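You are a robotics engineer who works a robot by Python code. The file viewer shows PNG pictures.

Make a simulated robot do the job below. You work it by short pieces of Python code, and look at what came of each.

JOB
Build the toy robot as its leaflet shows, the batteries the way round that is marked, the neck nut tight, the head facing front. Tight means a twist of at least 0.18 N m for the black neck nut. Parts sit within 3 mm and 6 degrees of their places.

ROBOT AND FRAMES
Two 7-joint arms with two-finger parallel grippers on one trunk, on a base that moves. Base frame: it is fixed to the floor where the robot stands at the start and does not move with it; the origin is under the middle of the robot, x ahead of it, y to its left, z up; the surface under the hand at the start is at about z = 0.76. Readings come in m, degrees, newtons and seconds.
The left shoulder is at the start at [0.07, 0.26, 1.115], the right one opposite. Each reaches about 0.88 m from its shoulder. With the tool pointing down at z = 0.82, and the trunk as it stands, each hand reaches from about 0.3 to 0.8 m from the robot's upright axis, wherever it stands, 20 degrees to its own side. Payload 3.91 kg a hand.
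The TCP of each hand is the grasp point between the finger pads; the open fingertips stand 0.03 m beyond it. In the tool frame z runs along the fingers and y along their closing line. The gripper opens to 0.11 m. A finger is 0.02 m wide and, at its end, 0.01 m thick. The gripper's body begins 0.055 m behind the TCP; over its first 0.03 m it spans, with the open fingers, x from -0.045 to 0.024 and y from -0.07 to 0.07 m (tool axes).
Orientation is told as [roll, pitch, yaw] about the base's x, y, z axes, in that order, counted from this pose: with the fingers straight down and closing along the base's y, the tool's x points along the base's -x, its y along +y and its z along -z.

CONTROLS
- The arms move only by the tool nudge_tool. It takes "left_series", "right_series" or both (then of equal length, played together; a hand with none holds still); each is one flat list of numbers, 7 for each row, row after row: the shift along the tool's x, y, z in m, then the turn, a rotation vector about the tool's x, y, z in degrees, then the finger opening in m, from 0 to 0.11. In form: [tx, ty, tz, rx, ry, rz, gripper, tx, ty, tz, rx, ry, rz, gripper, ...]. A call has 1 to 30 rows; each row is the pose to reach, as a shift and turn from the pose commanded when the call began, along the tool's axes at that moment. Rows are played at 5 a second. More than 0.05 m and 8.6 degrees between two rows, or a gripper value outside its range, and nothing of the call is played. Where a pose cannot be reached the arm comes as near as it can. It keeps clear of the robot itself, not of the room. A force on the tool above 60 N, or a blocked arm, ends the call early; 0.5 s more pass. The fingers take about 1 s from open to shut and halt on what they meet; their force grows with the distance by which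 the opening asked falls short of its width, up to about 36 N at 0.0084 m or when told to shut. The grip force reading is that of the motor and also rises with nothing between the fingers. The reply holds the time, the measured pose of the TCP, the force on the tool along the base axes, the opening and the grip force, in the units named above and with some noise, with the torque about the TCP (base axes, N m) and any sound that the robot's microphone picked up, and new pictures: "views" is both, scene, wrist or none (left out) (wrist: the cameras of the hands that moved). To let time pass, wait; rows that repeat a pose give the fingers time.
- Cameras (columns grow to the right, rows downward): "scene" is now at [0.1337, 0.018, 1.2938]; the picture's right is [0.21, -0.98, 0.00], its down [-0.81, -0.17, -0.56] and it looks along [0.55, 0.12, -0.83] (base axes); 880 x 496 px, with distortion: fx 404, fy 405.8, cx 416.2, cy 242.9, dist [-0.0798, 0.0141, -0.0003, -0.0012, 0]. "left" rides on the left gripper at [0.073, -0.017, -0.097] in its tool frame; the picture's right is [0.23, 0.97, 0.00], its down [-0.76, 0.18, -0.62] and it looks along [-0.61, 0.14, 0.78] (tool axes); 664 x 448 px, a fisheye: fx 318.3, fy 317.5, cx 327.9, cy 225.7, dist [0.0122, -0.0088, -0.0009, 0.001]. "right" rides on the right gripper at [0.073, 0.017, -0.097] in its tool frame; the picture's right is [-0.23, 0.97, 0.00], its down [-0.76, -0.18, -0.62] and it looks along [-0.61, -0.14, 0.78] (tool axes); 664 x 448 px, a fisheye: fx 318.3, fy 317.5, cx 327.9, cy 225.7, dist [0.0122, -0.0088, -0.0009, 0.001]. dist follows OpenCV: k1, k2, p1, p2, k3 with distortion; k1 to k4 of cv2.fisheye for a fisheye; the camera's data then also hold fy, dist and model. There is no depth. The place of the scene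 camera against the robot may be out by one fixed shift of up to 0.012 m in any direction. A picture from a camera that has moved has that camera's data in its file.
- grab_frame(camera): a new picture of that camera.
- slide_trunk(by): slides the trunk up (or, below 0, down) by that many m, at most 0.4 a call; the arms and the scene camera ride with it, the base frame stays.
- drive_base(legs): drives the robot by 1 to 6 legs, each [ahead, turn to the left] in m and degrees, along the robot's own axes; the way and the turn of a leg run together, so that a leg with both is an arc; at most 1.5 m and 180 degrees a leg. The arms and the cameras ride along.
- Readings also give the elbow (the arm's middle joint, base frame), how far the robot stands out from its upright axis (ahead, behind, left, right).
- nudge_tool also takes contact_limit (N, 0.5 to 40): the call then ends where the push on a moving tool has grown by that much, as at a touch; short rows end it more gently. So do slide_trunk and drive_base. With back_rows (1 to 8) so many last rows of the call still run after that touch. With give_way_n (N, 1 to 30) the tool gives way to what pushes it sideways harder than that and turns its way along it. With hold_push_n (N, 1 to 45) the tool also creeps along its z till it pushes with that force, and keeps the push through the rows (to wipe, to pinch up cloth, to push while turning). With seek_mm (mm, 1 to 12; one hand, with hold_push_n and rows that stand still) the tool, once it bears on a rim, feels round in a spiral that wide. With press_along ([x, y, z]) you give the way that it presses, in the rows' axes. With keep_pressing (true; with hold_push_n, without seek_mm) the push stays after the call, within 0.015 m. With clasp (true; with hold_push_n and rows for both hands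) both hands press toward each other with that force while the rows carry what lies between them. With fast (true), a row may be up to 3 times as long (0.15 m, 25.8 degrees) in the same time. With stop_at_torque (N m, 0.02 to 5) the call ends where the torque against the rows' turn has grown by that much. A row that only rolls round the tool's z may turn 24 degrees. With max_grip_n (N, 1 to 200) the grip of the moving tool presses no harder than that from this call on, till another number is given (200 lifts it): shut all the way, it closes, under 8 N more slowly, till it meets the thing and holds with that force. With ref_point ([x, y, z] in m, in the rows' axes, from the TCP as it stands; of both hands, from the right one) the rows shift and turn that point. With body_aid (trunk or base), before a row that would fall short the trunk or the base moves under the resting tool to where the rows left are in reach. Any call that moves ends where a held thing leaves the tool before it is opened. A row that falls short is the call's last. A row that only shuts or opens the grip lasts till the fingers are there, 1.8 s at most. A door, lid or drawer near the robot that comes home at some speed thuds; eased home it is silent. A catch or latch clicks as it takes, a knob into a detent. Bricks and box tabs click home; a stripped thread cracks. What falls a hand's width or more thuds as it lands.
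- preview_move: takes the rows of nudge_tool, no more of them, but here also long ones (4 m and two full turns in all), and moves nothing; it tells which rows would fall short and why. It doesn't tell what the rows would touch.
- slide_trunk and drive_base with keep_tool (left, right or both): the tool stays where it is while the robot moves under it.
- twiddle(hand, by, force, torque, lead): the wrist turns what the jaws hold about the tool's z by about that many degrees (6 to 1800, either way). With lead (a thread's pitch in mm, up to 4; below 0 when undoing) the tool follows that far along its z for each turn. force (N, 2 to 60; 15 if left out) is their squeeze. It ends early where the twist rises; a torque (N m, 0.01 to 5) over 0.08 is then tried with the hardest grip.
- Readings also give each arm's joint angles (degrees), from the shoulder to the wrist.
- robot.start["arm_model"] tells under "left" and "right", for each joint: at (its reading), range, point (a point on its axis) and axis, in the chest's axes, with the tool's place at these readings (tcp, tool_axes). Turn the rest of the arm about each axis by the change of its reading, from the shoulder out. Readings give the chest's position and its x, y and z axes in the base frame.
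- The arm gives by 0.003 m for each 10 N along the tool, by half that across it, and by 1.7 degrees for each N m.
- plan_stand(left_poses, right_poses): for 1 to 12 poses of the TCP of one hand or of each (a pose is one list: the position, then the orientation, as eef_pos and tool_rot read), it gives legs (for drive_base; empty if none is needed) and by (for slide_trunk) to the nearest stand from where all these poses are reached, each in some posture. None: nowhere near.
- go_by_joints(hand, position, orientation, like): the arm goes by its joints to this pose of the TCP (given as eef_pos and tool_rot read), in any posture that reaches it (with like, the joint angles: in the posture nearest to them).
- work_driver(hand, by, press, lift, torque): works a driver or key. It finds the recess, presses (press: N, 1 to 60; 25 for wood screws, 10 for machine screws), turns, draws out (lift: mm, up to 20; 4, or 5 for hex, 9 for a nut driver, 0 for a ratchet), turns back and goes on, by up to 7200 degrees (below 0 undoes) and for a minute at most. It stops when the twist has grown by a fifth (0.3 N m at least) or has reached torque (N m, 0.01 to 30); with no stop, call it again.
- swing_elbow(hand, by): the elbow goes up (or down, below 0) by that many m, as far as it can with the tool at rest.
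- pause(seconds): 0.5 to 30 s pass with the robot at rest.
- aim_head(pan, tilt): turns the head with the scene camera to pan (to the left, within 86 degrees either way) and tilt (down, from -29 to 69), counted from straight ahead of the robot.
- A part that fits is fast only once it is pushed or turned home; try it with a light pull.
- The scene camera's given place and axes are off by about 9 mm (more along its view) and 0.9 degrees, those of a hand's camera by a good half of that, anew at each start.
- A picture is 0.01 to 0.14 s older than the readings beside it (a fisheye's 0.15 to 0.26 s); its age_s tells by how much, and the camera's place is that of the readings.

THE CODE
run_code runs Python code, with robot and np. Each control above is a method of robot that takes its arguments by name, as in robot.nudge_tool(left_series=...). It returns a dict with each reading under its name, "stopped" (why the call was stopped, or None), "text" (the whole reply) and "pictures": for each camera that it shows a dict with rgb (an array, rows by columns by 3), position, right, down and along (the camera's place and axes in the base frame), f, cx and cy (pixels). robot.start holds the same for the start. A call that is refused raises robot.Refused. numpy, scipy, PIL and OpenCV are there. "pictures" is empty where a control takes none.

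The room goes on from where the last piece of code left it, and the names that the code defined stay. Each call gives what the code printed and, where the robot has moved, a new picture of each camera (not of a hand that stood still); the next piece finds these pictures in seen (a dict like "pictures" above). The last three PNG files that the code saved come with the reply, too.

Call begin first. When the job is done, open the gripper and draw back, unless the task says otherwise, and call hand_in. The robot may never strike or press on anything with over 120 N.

Request:
begin()

```text
The code runs in /workdir/runs/start0.
time_s: 0.0
left_eef_pos: [0.5539, 0.261, 1.0253]
left_tool_rot: [-0.1, 0.0, 0.0]
left_ft_force: [0.0, -0.1, 0.0]
left_moment: [0.0, 0.0, 0.02]
left_grip_width: 0.1097
left_gripper_force: 0.1
left_joint angles: [122.7, 28.6, -112.9, 91.1, -83.6, 28.2, 148.3]
left_elbow: [0.3678, 0.4152, 1.2931]
right_eef_pos: [0.4539, -0.0488, 1.0247]
right_tool_rot: [0.0, 0.0, 0.1]
right_ft_force: [-0.7, -0.6, -0.6]
right_moment: [-0.01, 0.0, 0.0]
right_grip_width: 0.11
right_gripper_force: 0.1
right_joint angles: [122.3, 8.3, -99.6, 105.0, -76.7, 29.6, -172.5]
right_elbow: [0.3934, -0.2828, 1.3113]
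trunk travel left (down, up): [-0.625, 0.315]
robot x, y, heading: [-0.001, 0.0019, 0.1]
stands out: [0.606, 0.284, 0.496, 0.346]
chest position: [-0.0002, -0.0006, 1.1148]
chest axes: [[1.0, 0.0, -0.0002], [0.0, 1.0, -0.0001], [0.0002, 0.0001, 1.0]]
head pan, tilt: [12.1, 55.6]
at 0 s; pictures: scene, right, left
```

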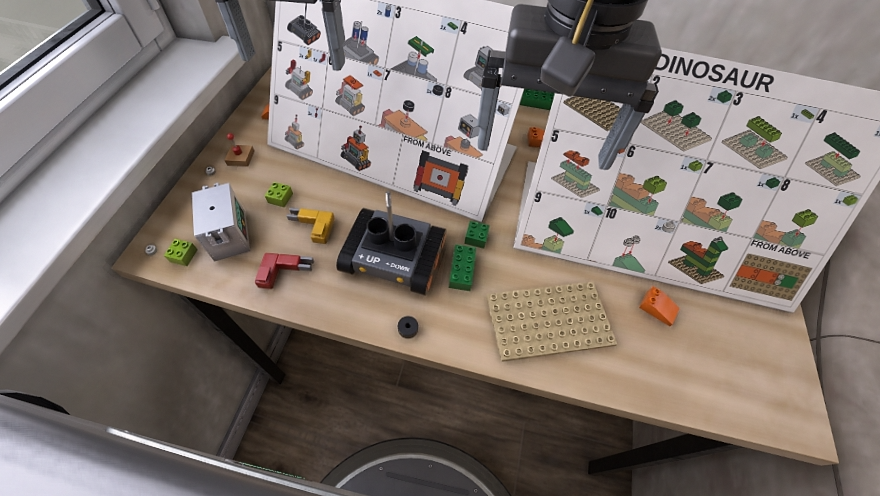

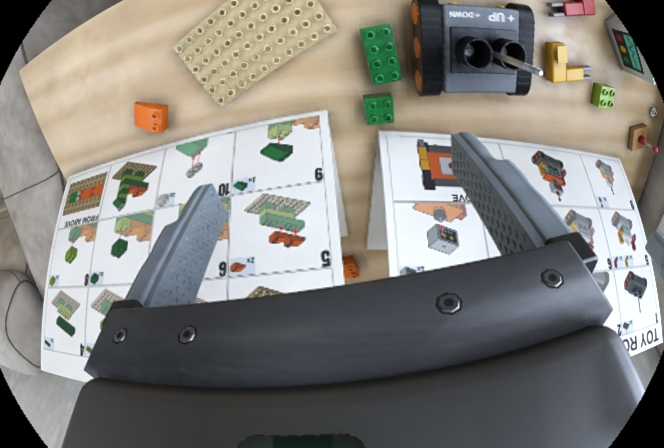

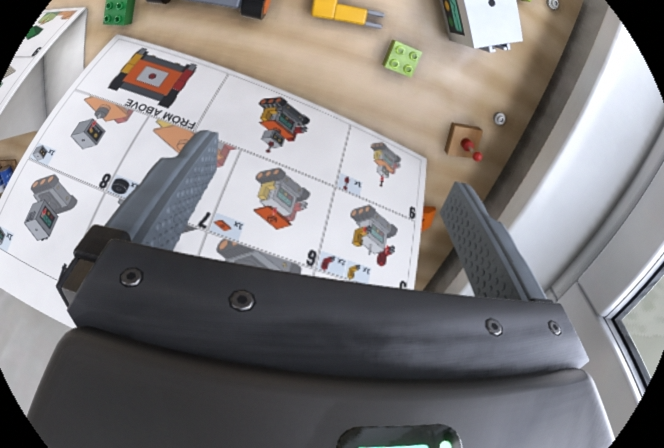

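```python
import cv2, json
from PIL import Image
s=robot.start
print(s.keys())
print(s['arm_model'])
for k,p in s['pictures'].items():
    print(k,{a:b for a,b in p.items() if a!='rgb'})
def save(name,img,box=None,sc=1):
    im=Image.fromarray(img) if isinstance(img,np.ndarray) else img
    if box: im=im.crop(box)
    if sc!=1: im=im.resize((int(im.width*sc),int(im.height*sc)),Image.LANCZOS)
    im.save(name)
save('a.png',s['pictures']['scene']['rgb'],(120,0,540,350),3)
```

```text
dict_keys(['stopped', 'text', 'time_s', 'left_eef_pos', 'left_tool_rot', 'left_ft_force', 'left_moment', 'left_grip_width', 'left_gripper_force', 'left_joint angles', 'left_elbow', 'right_eef_pos', 'right_tool_rot', 'right_ft_force', 'right_moment', 'right_grip_width', 'right_gripper_force', 'right_joint angles', 'right_elbow', 'trunk travel left (down, up)', 'robot x, y, heading', 'stands out', 'chest position', 'chest axes', 'head pan, tilt', 'pictures', 'arm_model'])
{'left': {'at': [122.72, 28.64, -112.86, 91.12, -83.65, 28.21, 148.28], 'range': [[-66.0, 170.0], [-23.0, 147.0], [-147.0, 147.0], [2.0, 144.0], [-84.0, 84.0], [-115.0, 115.0], [-172.0, 172.0]], 'point': [[0.0698, 0.1877, 0.0001], [0.0698, 0.26, 0.0001], [0.1536, 0.3144, 0.054], [0.3672, 0.4163, 0.1769], [0.522, 0.2409, 0.169], [0.5532, 0.2601, 0.1007], [0.5532, 0.2601, 0.0457]], 'axis': [[0.0, -1.0, -0.0001], [-0.5406, -0.0001, 0.8413], [-0.7383, -0.4792, -0.4746], [0.3415, 0.3411, -0.8758], [-0.7496, -0.4633, -0.4727], [-0.5258, 0.8506, 0.0], [-0.0001, -0.0001, 1.0]], 'slides': [False, False, False, False, False, False, False], 'tcp': [0.5532, 0.2601, -0.0893], 'tool_axes': [[-1.0, -0.0001, -0.0001], [-0.0001, 1.0, 0.0001], [0.0001, 0.0001, -1.0]]}, 'right': {'at': [122.27, 8.26, -99.56, 105.02, -76.72, 29.56, -172.46], 'range':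 [[-66.0, 170.0], [-23.0, 147.0], [-147.0, 147.0], [2.0, 144.0], [-84.0, 84.0], [-115.0, 115.0], [-172.0, 172.0]], 'point': [[0.0698, -0.1879, 0.0001], [0.0698, -0.2603, 0.0001], [0.1648, -0.2766, 0.0601], [0.3929, -0.2844, 0.198], [0.416, -0.0534, 0.167], [0.4539, -0.0484, 0.0996], [0.4539, -0.0484, 0.0446]], 'axis': [[0.0, -1.0, -0.0001], [0.534, 0.0001, -0.8455], [0.8367, -0.1437, 0.5285], [-0.5064, 0.1643, 0.8465], [0.8622, 0.1142, 0.4936], [-0.1314, 0.9913, 0.0002], [0.0003, 0.0003, -1.0]], 'slides': [False, False, False, False, False, False, False], 'tcp': [0.454, -0.0483, -0.0904], 'tool_axes': [[-1.0, -0.0002, -0.0003], [-0.0002, 1.0, 0.0003], [0.0003, 0.0003, -1.0]]}}
scene {'position': array([0.1337, 0.018 , 1.2938]), 'right': array([ 2.098e-01, -9.777e-01,  1.000e-04]), 'down': array([-0.8071, -0.1732, -0.5645]), 'along': array([ 0.5519,  0.1184, -0.8254]), 'f': 404.0, 'cx': 416.2, 'cy': 242.9, 'fy': 405.8, 'dist': array([-0.0798,  0.0141, -0.0003, -0.0012,  0.    ]), 'model': 'radial', 'age_s': 0.037}
right {'position': array([ 0.3817, -0.0304,  1.1227]), 'right': array([0.2268, 0.974 , 0.0012]), 'down': array([ 0.7622, -0.1782,  0.6224]), 'along': array([ 0.6063, -0.1401, -0.7827]), 'f': 318.3, 'cx': 327.9, 'cy': 225.7, 'fy': 317.5, 'dist': array([ 0.0122, -0.0088, -0.0009,  0.001 ]), 'model': 'fisheye', 'age_s': 0.216}
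left {'position': array([0.4799, 0.2434, 1.1224]), 'right': array([-2.265e-01,  9.740e-01,  5.000e-04]), 'down': array([0.7616, 0.1767, 0.6234]), 'along': array([ 0.6072,  0.1416, -0.7819]), 'f': 318.3, 'cx': 327.9, 'cy': 225.7, 'fy': 317.5, 'dist': array([ 0.0122, -0.0088, -0.0009,  0.001 ]), 'model': 'fisheye', 'age_s': 0.209}
at 0 s; pictures: a.png
```

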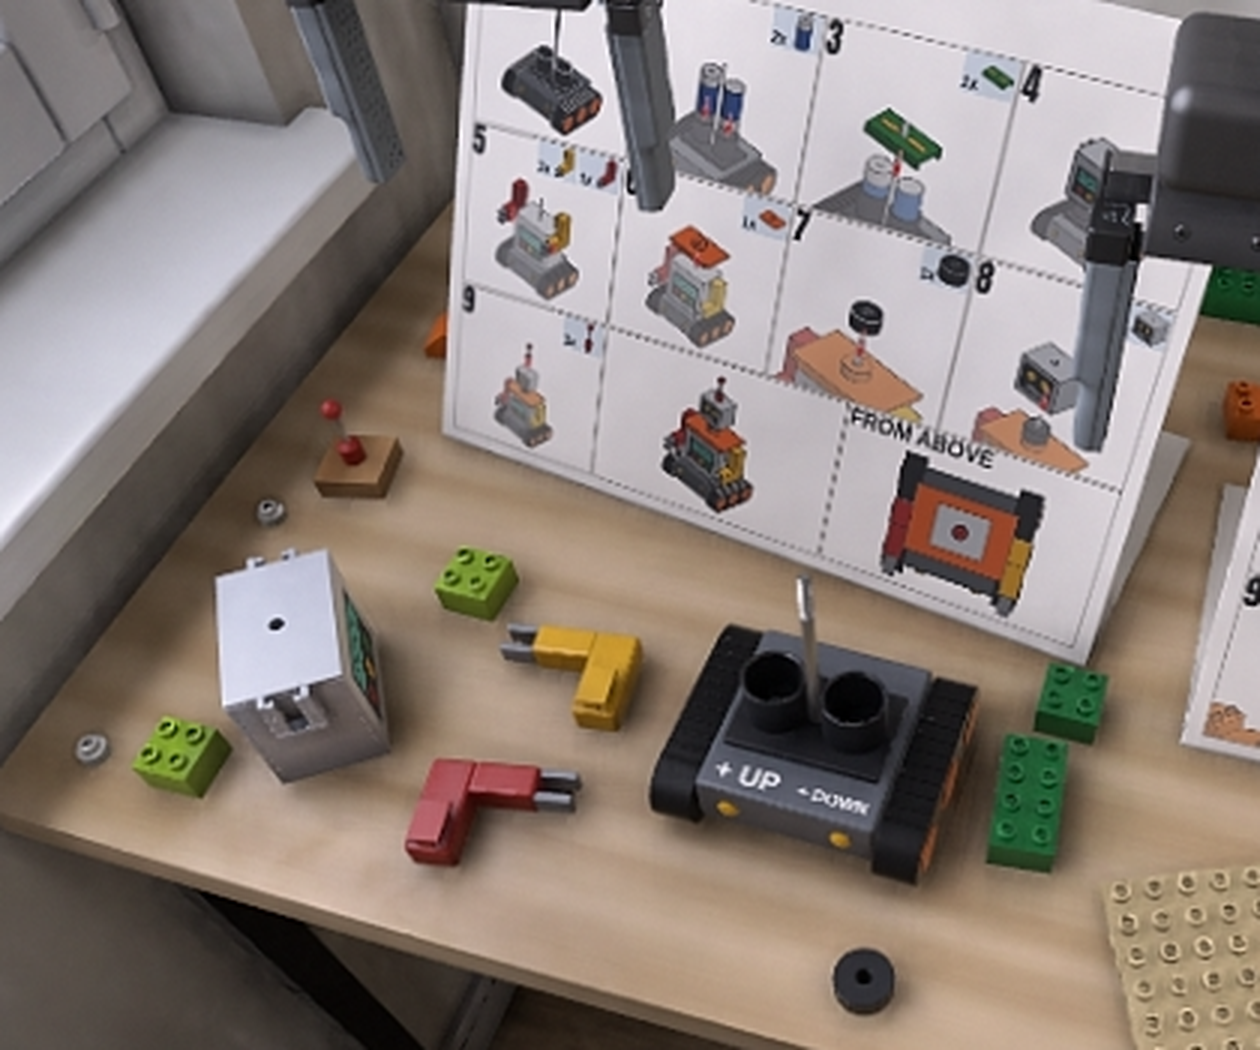

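```python
r=robot.aim_head(pan=10,tilt=30); save('a.png',r['pictures']['scene']['rgb'],None,1.6)
r=robot.aim_head(pan=-40,tilt=35); save('b.png',r['pictures']['scene']['rgb'],None,1.6)
r=robot.aim_head(pan=60,tilt=35); save('c.png',r['pictures']['scene']['rgb'],None,1.6)
print(r['text'])
```

```text
time_s: 5.0
left_eef_pos: [0.5539, 0.261, 1.0253]
left_tool_rot: [-0.1, 0.0, 0.0]
left_ft_force: [0.7, 0.5, -0.3]
left_moment: [0.02, 0.0, 0.0]
left_grip_width: 0.1097
left_gripper_force: 0.1
left_joint angles: [122.7, 28.6, -112.9, 91.1, -83.6, 28.2, 148.3]
left_elbow: [0.3678, 0.4152, 1.2931]
right_eef_pos: [0.4539, -0.0487, 1.0247]
right_tool_rot: [0.0, 0.0, 0.1]
right_ft_force: [-0.5, -0.4, 0.7]
right_moment: [0.01, -0.02, 0.0]
right_grip_width: 0.11
right_gripper_force: 0.1
right_joint angles: [122.3, 8.3, -99.6, 105.0, -76.7, 29.6, -172.5]
right_elbow: [0.3934, -0.2828, 1.3113]
trunk travel left (down, up): [-0.625, 0.315]
robot x, y, heading: [-0.001, 0.0019, 0.1]
stands out: [0.606, 0.284, 0.496, 0.346]
chest position: [-0.0002, -0.0006, 1.1148]
chest axes: [[1.0, 0.0, -0.0002], [0.0, 1.0, -0.0001], [0.0002, 0.0001, 1.0]]
head pan, tilt: [60.0, 34.9]
at 5 s; pictures: scene, a.png, b.png, c.png
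```

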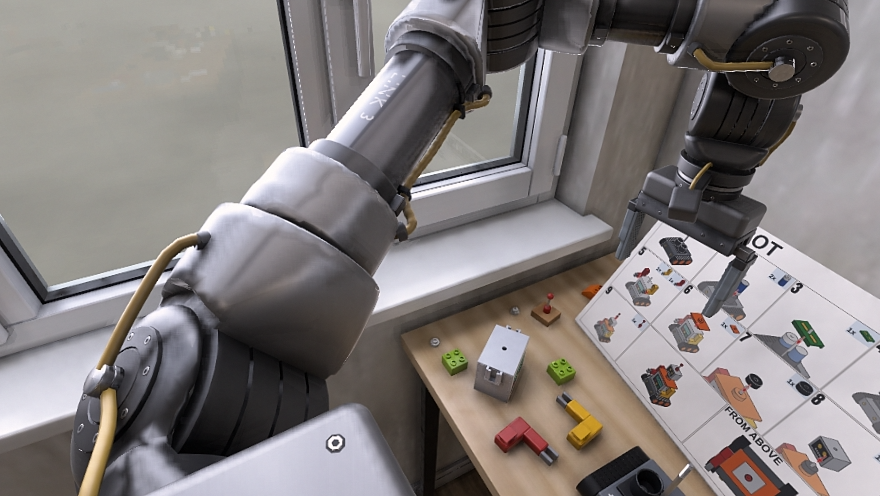

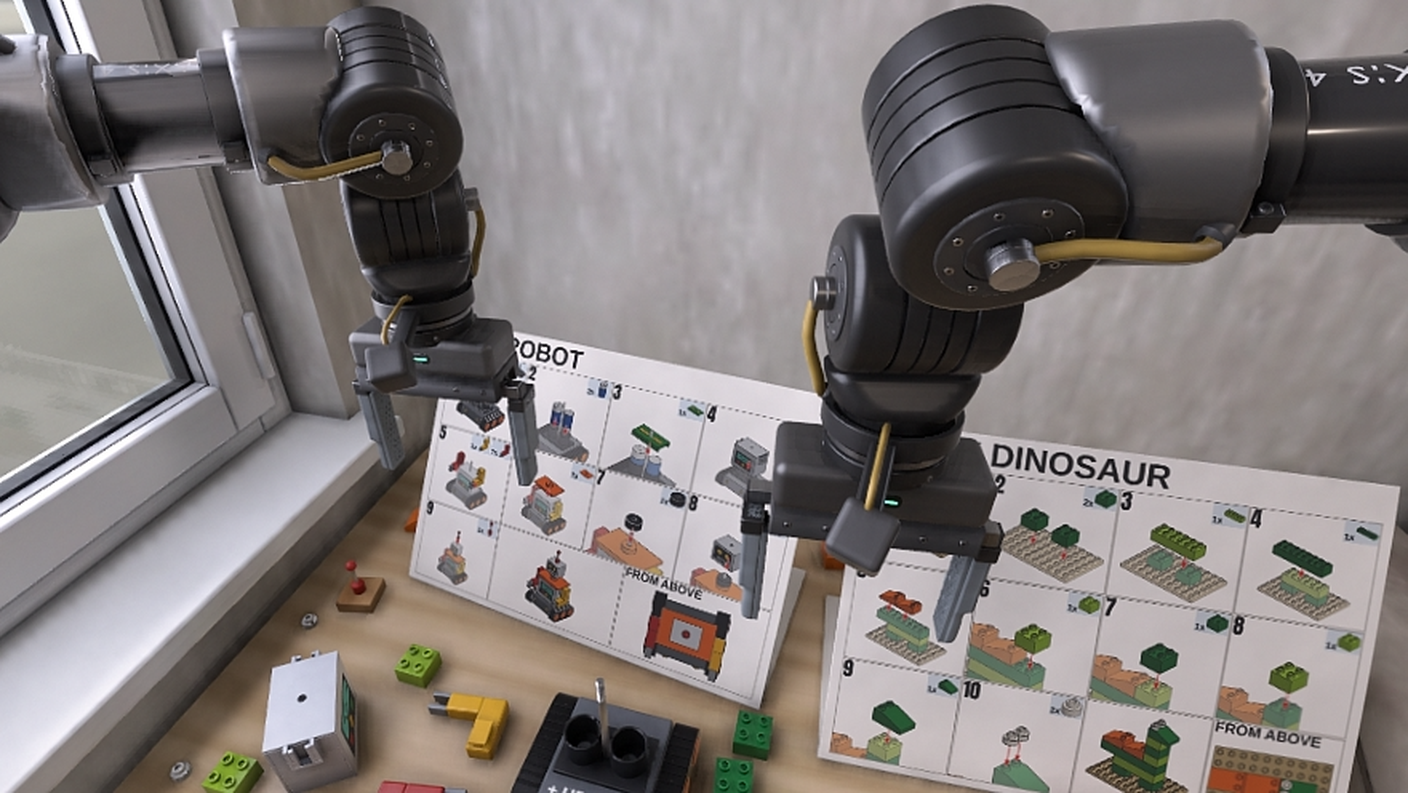

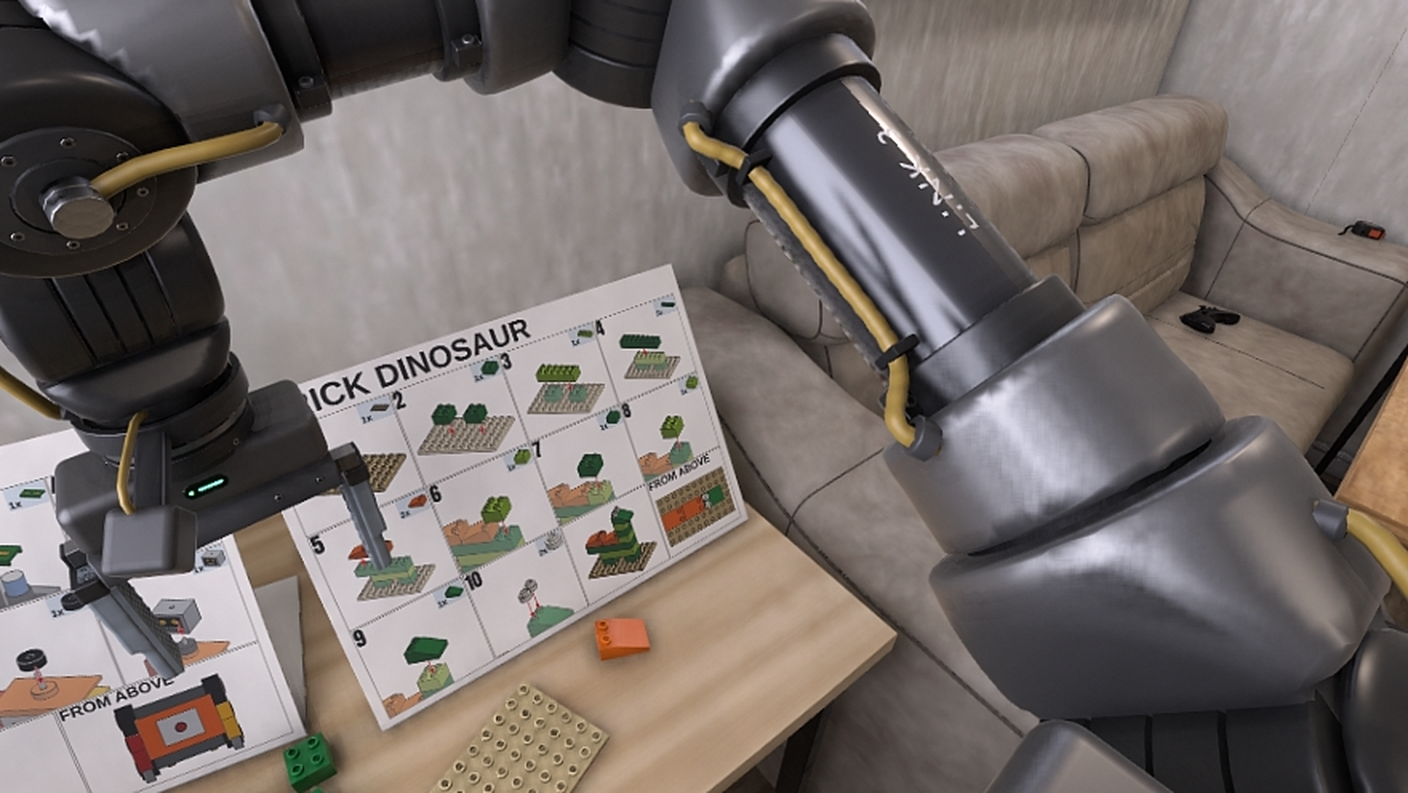

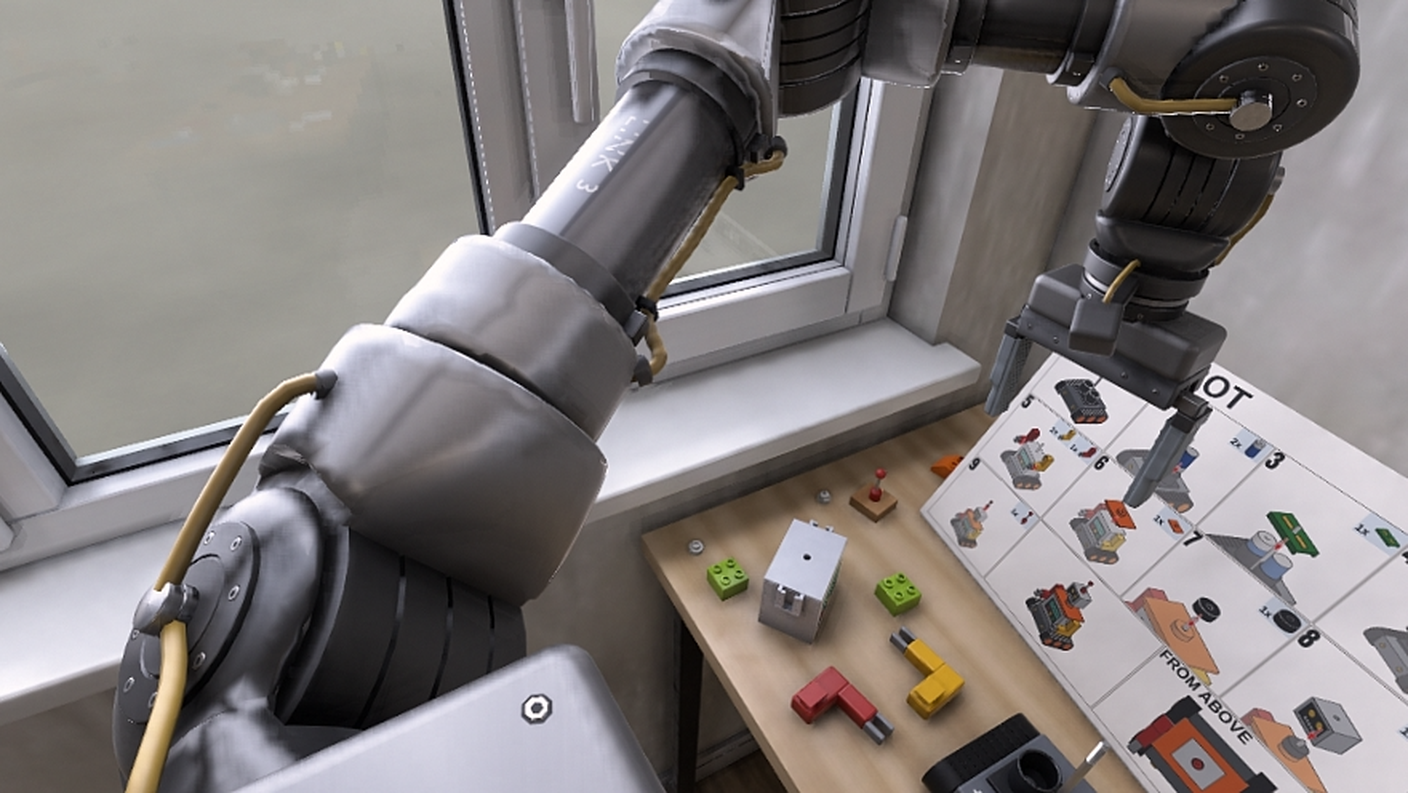

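```python
from scipy.spatial.transform import Rotation as Rot
R0=np.diag([-1.,1,-1])
def rpy2R(rpy): return Rot.from_euler('xyz',rpy,degrees=True).as_matrix()@R0
def R2rpy(R): return Rot.from_matrix(R@R0.T).as_euler('xyz',degrees=True)
last=[r]
def upd(r):
    last[0]=r
    return r
def pose(h,r=None):
    r=r or last[0]
    return np.array(r[h+'_eef_pos']),rpy2R(r[h+'_tool_rot'])
def brief(r,h=None):
    for hh in ([h] if h else ['left','right']):
        print(hh,'t',r['time_s'],'pos',r[hh+'_eef_pos'],'rot',r[hh+'_tool_rot'],'F',r[hh+'_ft_force'],'M',r[hh+'_moment'],'w',r[hh+'_grip_width'],'gf',r[hh+'_gripper_force'],'q',r[hh+'_joint angles'])
    if r['stopped']: print('STOPPED',r['stopped'])
    known=['time_s','left_','right_','trunk travel','robot x','stands out','chest ','head pan']
    for l in r['text'].split('\n'):
        if not any(l.startswith(k) for k in known): print('  >>',l)
def ray(p,u,v):
    K=np.array([[p['f'],0,p['cx']],[0,p['fy'],p['cy']],[0,0,1.]])
    pt=np.array([[[u,v]]],float)
    if p['model']=='fisheye': n=cv2.fisheye.undistortPoints(pt,K,np.array(p['dist'],float))[0,0]
    else: n=cv2.undistortPointsIter(pt,K,np.array(p['dist'],float),None,None,(3,50,1e-9))[0,0]
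    d=n[0]*np.array(p['right'])+n[1]*np.array(p['down'])+np.array(p['along'])
    return np.array(p['position']),d/np.linalg.norm(d)
def onz(p,u,v,z):
    o,d=ray(p,u,v); return o+d*(z-o[2])/d[2]
def proj(p,X):
    X=np.atleast_2d(np.array(X,float))-np.array(p['position'])
    C=np.stack([X@np.array(p['right']),X@np.array(p['down']),X@np.array(p['along'])],1)
    k=np.array(p['dist'],float)
    if p['model']=='fisheye':
        rr=np.hypot(C[:,0],C[:,1])+1e-12; th=np.arctan2(rr,C[:,2])
        td=th*(1+k[0]*th**2+k[1]*th**4+k[2]*th**6+k[3]*th**8)
        x=td*C[:,0]/rr;y=td*C[:,1]/rr
    else:
        a=C[:,0]/C[:,2];b=C[:,1]/C[:,2];r2=a*a+b*b
        f=1+k[0]*r2+k[1]*r2**2+k[4]*r2**3
        x=a*f+2*k[2]*a*b+k[3]*(r2+2*a*a);y=b*f+k[2]*(r2+2*b*b)+2*k[3]*a*b
    return np.stack([p['f']*x+p['cx'],p['fy']*y+p['cy']],1)
def tri(obs):
    A=np.zeros((3,3));b=np.zeros(3);rs=[]
    for p,u,v in obs:
        o,d=ray(p,u,v);M=np.eye(3)-np.outer(d,d);A+=M;b+=M@o;rs.append((o,M))
    X=np.linalg.solve(A,b)
    return X,[round(float(np.linalg.norm(M@(X-o)))*1000,1) for o,M in rs]
np.set_printoptions(precision=4,suppress=True,linewidth=160)
P={}
P['s0']=s['pictures']['scene'];P['l0']=s['pictures']['left'];P['r0']=s['pictures']['right']
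r=upd(robot.aim_head(pan=10,tilt=50))
r=upd(robot.slide_trunk(by=0.25)); brief(r)
p=robot.grab_frame(camera='scene')['pictures']['scene'];P['s1']=p
save('a.png',p['rgb'],None,1.6)
```

```text
left t 10.3 pos [0.5545, 0.2597, 1.274] rot [-0.1, 0.0, 0.0] F [0.2, 0.4, -0.1] M [0.0, 0.0, 0.04] w 0.1097 gf 0.0 q [122.8, 28.6, -112.9, 91.0, -83.7, 28.3, 148.1]
right t 10.3 pos [0.4552, -0.0473, 1.2737] rot [0.0, 0.0, 0.1] F [-0.6, 0.7, 0.8] M [0.03, -0.01, -0.01] w 0.11 gf 0.1 q [122.5, 8.2, -99.7, 104.8, -76.6, 29.8, -172.6]
at 10 s; pictures: scene, right, left, a.png
```

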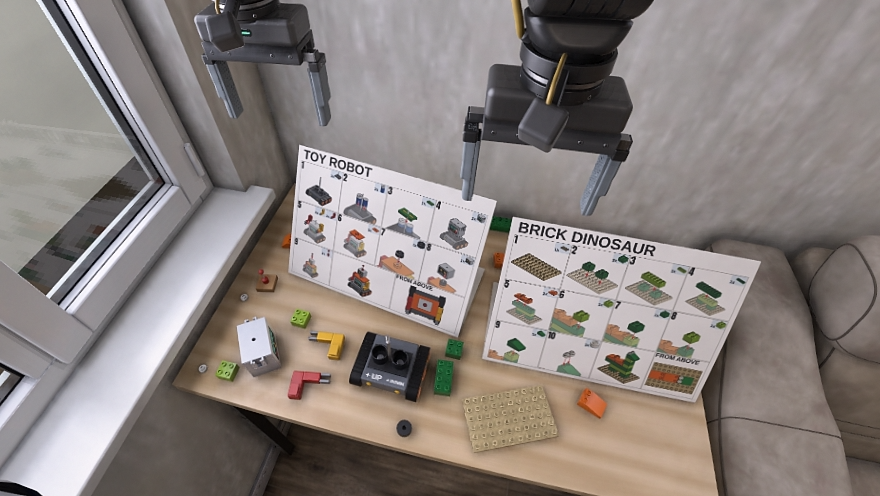

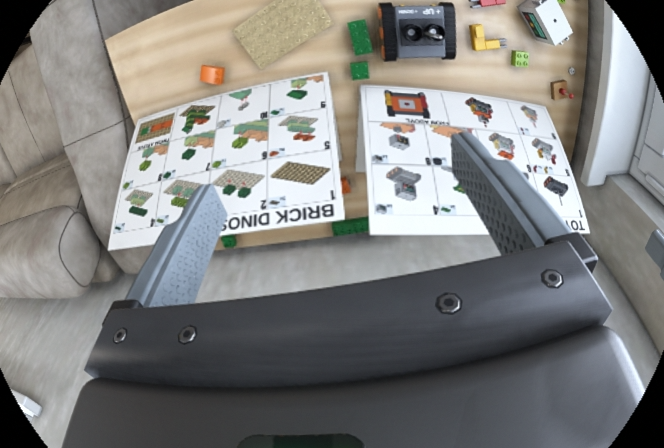

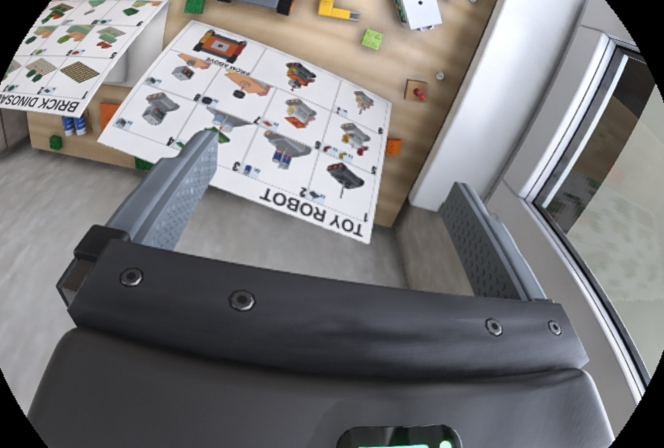

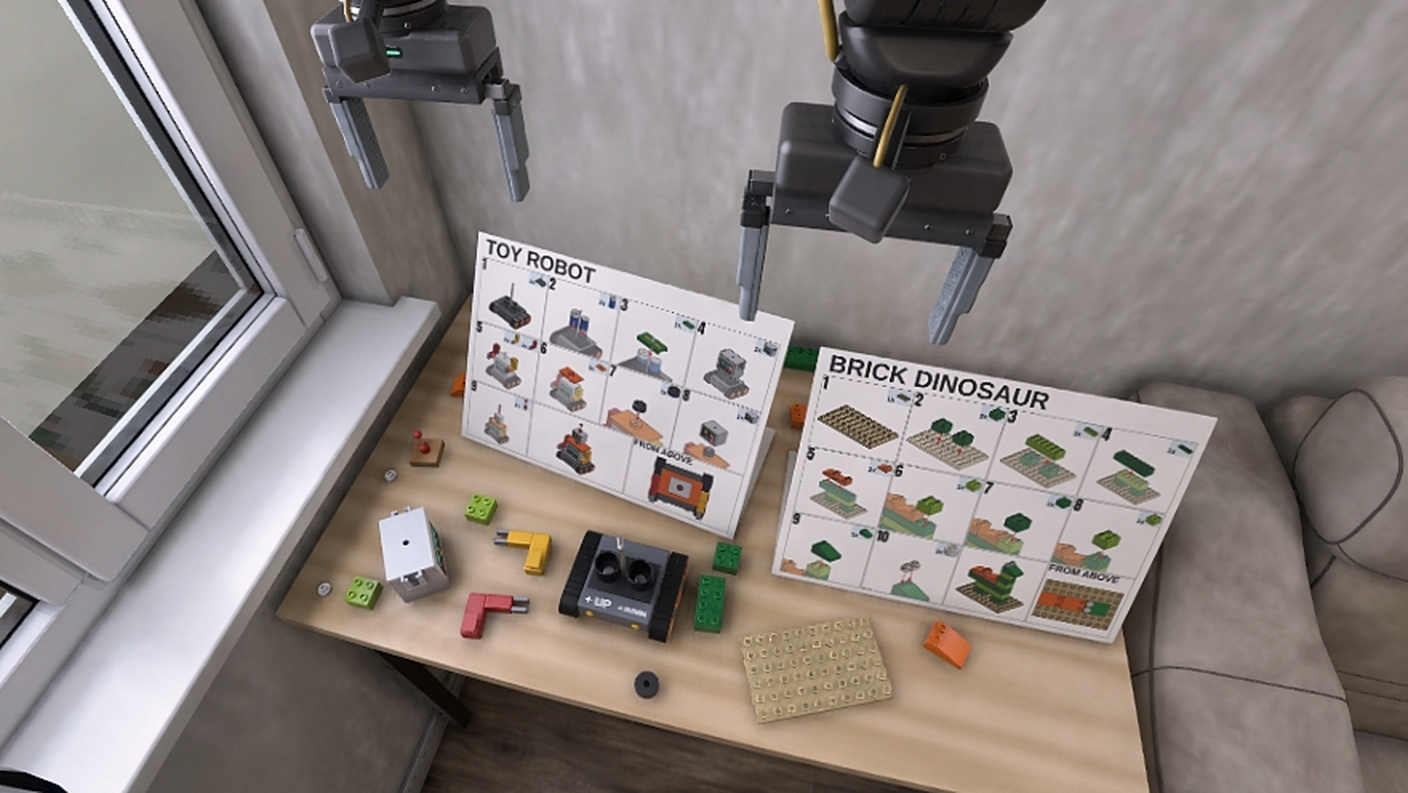

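```python
P['l1']=seen['left'];P['r1']=seen['right']
s1=P['s1'];s0=P['s0'];l1=P['l1'];r1=P['r1']
print('toy TL',tri([(s1,299.5,145),(l1,370,243),(r1,590,234)]))
print('toy TR',tri([(s1,497,201),(l1,97,141),(r1,370,235)]))
print('toy BL',tri([(s1,289,272),(l1,391,100),(s0,267,144)]))
print('toy BR',tri([(s1,458,337),(l1,193,20),(r1,361,85),(s0,482,221)]))
print('dino TL',tri([(s1,513,217),(l1,86,116),(r1,344,219)]))
print('dino TR',tri([(s1,761,261),(r1,108,250)]))
print('dino BL',tri([(s1,482,358),(r1,328,72),(s0,514,247)]))
print('dino BR',tri([(s1,696,402),(r1,133,115),(s0,796,311)]))
for n,(u,v) in dict(tFL=(173,386),tFR=(720,495),tBL=(295,184),nut=(404,428),base=(390,370),torso=(260,360),ant=(266,285)).items(): print(n,onz(s1,u,v,0.76))
for n,(u,v) in dict(bat=(72,125),tBR=(30,147),tBL=(394,228),green=(145,163),orange=(110,113),org2=(393,145)).items(): print(n,onz(l1,u,v,0.76))
save('a.png',l1['rgb'],(0,0,330,250),4)
```

```text
toy TL (array([0.7632, 0.3669, 1.0427]), [11.3, 9.6, 6.3])
toy TR (array([ 0.6763, -0.0354,  1.0355]), [10.7, 7.2, 4.8])
toy BL (array([0.6083, 0.3887, 0.8157]), [6.4, 3.0, 4.0])
toy BR (array([0.5312, 0.0003, 0.7882]), [6.3, 8.0, 4.9, 3.5])
dino TL (array([ 0.6492, -0.0655,  1.0232]), [13.8, 11.2, 5.2])
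dino TR (array([ 0.6087, -0.4731,  1.0458]), [9.3, 9.3])
dino BL (array([ 0.4888, -0.0539,  0.8018]), [4.1, 1.7, 2.4])
dino BR (array([ 0.4476, -0.4406,  0.8283]), [8.8, 5.2, 3.9])
tFL [0.3386 0.551  0.76  ]
tFR [ 0.3187 -0.4981  0.76  ]
tBL [0.9553 0.5199 0.76  ]
nut [0.3484 0.0753 0.76  ]
base [0.455  0.1251 0.76  ]
torso [0.4265 0.3967 0.76  ]
ant [0.606  0.4594 0.76  ]
bat [ 0.7873 -0.3322  0.76  ]
tBR [ 0.8676 -0.5302  0.76  ]
tBL [0.9226 0.5173 0.76  ]
green [ 0.8665 -0.1109  0.76  ]
orange [ 0.7468 -0.2016  0.76  ]
org2 [0.7108 0.4386 0.76  ]
at 10 s; pictures: a.png
```

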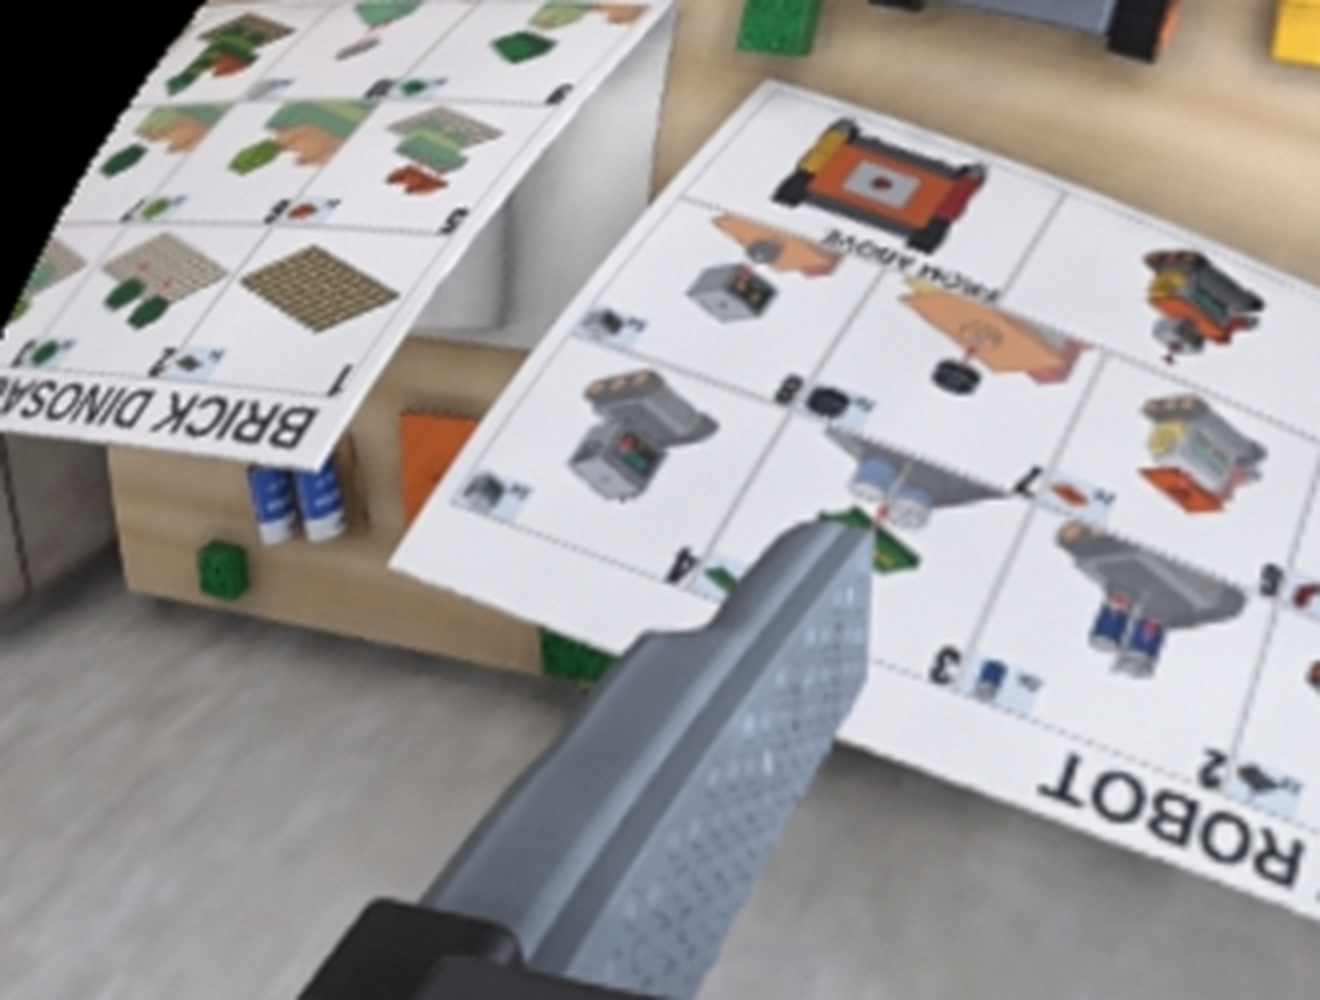

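```python
AM=s['arm_model']
def fk(h,q,chest):
    m=AM[h];R=np.eye(3);t=np.zeros(3);pts=[];axs=[]
    for i in range(7):
        a=np.array(m['axis'][i]);a/=np.linalg.norm(a);p=np.array(m['point'][i])
        pts.append(R@p+t+chest);axs.append(R@a)
        Ri=Rot.from_rotvec(a*np.radians(q[i]-m['at'][i])).as_matrix()
        t=R@(p-Ri@p)+t;R=R@Ri
    return R@np.array(m['tcp'])+t+chest,R@np.array(m['tool_axes']).T,np.array(pts),np.array(axs)
def mkrows(h,targets,r=None,step=0.03,astep=6.0,g0=None):
    """targets: list of (pos,R,grip); rows relative to the present pose"""
    p0,Rc=pose(h,r);rows=[];pp,Rp=p0,Rc
    for p,R,g in targets:
        p=np.array(p,float)
        rv=Rot.from_matrix(Rp.T@R).as_rotvec()
        n=max(1,int(np.ceil(max(np.linalg.norm(p-pp)/step,np.degrees(np.linalg.norm(rv))/astep)-1e-6)))
        for i in range(1,n+1):
            f=i/n
            rows.append((pp+(p-pp)*f,Rp@Rot.from_rotvec(rv*f).as_matrix(),g))
        pp,Rp=p,R
    return rows
def flat(rows,p0,Rc):
    out=[]
    for p,R,g in rows:
        out+=list(Rc.T@(p-p0))+list(Rot.from_matrix(Rc.T@R).as_rotvec(degrees=True))+[g]
    return [float(x) for x in out]
G={'left':0.11,'right':0.11}
def asR(R): 
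    R=np.array(R,float)
    return R if R.shape==(3,3) else rpy2R(R)
def move(h,pos=None,R=None,g=None,step=0.03,astep=6.0,via=(),hold=1,quiet=False,**kw):
    p0,Rc=pose(h)
    if g is None: g=G[h]
    G[h]=g
    pos=p0 if pos is None else np.array(pos,float);R=Rc if R is None else asR(R)
    rows=mkrows(h,[(np.array(a,float),asR(b),g) for a,b in via]+[(pos,R,g)],step=step,astep=astep)
    rows+=[rows[-1]]*hold
    while rows:
        ch,rows=rows[:30],rows[30:]
        p0,Rc=pose(h)
        r=upd(robot.nudge_tool(**{h+'_series':flat(ch,p0,Rc)},**kw))
        if r['stopped']: break
    if not quiet: brief(r,h)
    return r
def prev(h,pos,R,via=()):
    p0,Rc=pose(h)
    rows=[(np.array(a,float),asR(b),G[h]) for a,b in via]+[(np.array(pos,float),asR(R),G[h])]
    r=robot.preview_move(**{h+'_series':flat(rows,p0,Rc)})
    print(r['text'])
def snap(cam,name=None):
    p=robot.grab_frame(camera=cam)['pictures'][cam]
    if name: P[name]=p
    return p
r=last[0]
for h in ['left','right']:
    t,R,pts,ax=fk(h,r[h+'_joint angles'],np.array(r['chest position']));print(t,R2rpy(R));print(pts)
prev('right',[0.70,-0.25,1.2],[0,15,0])
print(robot.plan_stand(right_poses=[[0.79,-0.3,0.79,0,0,0],[0.79,-0.3,1.12,0,0,0]])['text'])
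```

```text
[0.553  0.2609 1.2739] [ 0.0059 -0.0078 -0.0602]
[[0.0694 0.1884 1.3625]
 [0.0694 0.2607 1.3625]
 [0.1532 0.315  1.4165]
 [0.3667 0.4168 1.5398]
 [0.5217 0.2416 1.5321]
 [0.553  0.2609 1.4639]
 [0.553  0.2609 1.4089]]
[ 0.4541 -0.0472  1.2734] [ 0.0519 -0.0122  0.0015]
[[ 0.0694 -0.1872  1.3625]
 [ 0.0694 -0.2596  1.3625]
 [ 0.1642 -0.2758  1.4229]
 [ 0.3918 -0.2833  1.5616]
 [ 0.4158 -0.0524  1.5306]
 [ 0.454  -0.0474  1.4634]
 [ 0.454  -0.0474  1.4084]]
right hand would fall short: row 1 (row 1: joint 3, 7 at its end (1 is at the shoulder); short by 0.235 m and 11.0 degrees; another posture of the arm reaches the last pose; with body_aid the robot looks for a place from which the rows are in reach)
legs: [[0.225, 0.0]]
by: -0.2
at 10 s; pictures: scene
```

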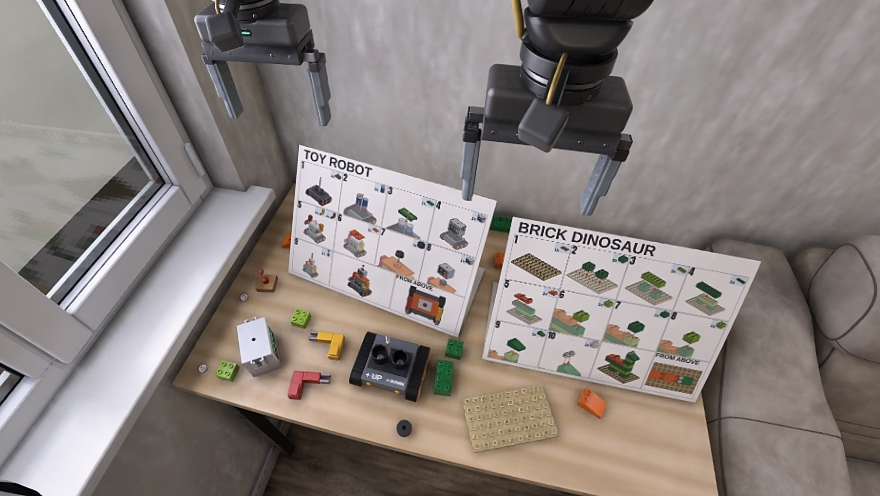

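```python
r=upd(robot.aim_head(pan=0,tilt=69)); P['s2']=r['pictures']['scene']; save('a.png',P['s2']['rgb'],None,1.6)
prev('right',[0.68,-0.1,1.22],[0,0,-90],via=[([0.5,-0.1,1.27],[0,0,-90])])
prev('left',[0.70,0.35,1.22],[0,0,-90],via=[([0.55,0.3,1.27],[0,0,-90])])
```

```text
every row is in reach
left hand would fall short: row 2 (row 2: joint 3 at its end (1 is at the shoulder); short by 0.01 m and 0.0 degrees; another posture of the arm reaches the last pose; with body_aid the robot looks for a place from which the rows are in reach)
at 12 s; pictures: scene, a.png
```

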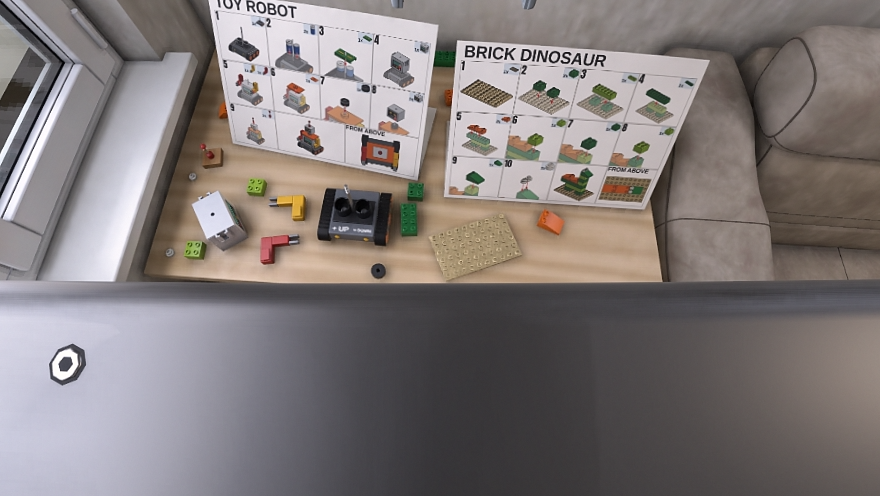

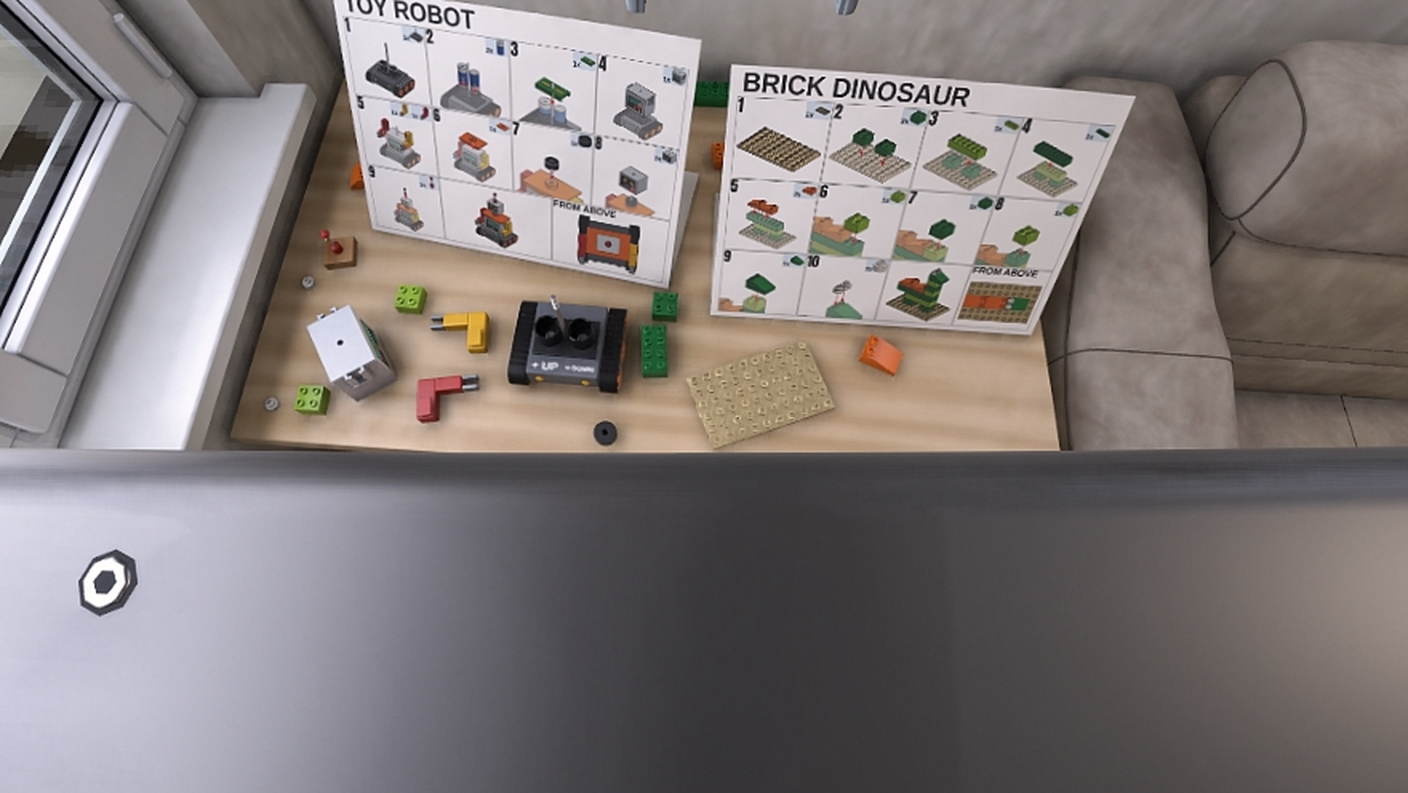

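```python
r=upd(robot.aim_head(pan=0,tilt=50))
move('right',[0.68,-0.1,1.22],[0,0,-90],via=[([0.5,-0.1,1.27],[0,0,-90])])
move('left',[0.69,0.33,1.22],[0,0,-90],via=[([0.55,0.3,1.27],[0,0,-90])])
save('a.png',snap('right','r2')['rgb'],None,2);save('b.png',snap('left','l2')['rgb'],None,2)
```

```text
right t 18.2 pos [0.6811, -0.101, 1.2192] rot [0.0, 0.0, -90.1] F [-0.8, -0.8, 0.1] M [-0.03, -0.02, 0.0] w 0.11 gf 0.0 q [112.0, -11.0, -145.5, 40.4, -62.7, 58.3, -124.8]
  >> right joints allow a turn about the tool's z of: [310.0, -50.0]
left t 23.4 pos [0.6901, 0.3285, 1.2193] rot [0.0, 0.1, -90.1] F [-0.3, 0.8, -0.4] M [0.0, 0.02, 0.03] w 0.1097 gf 0.2 q [111.8, 9.9, -147.2, 40.5, -69.7, 53.4, 29.3]
  >> left joints allow a turn about the tool's z of: [200.0, -160.0]
at 23 s; pictures: scene, right, left, a.png, b.png
```

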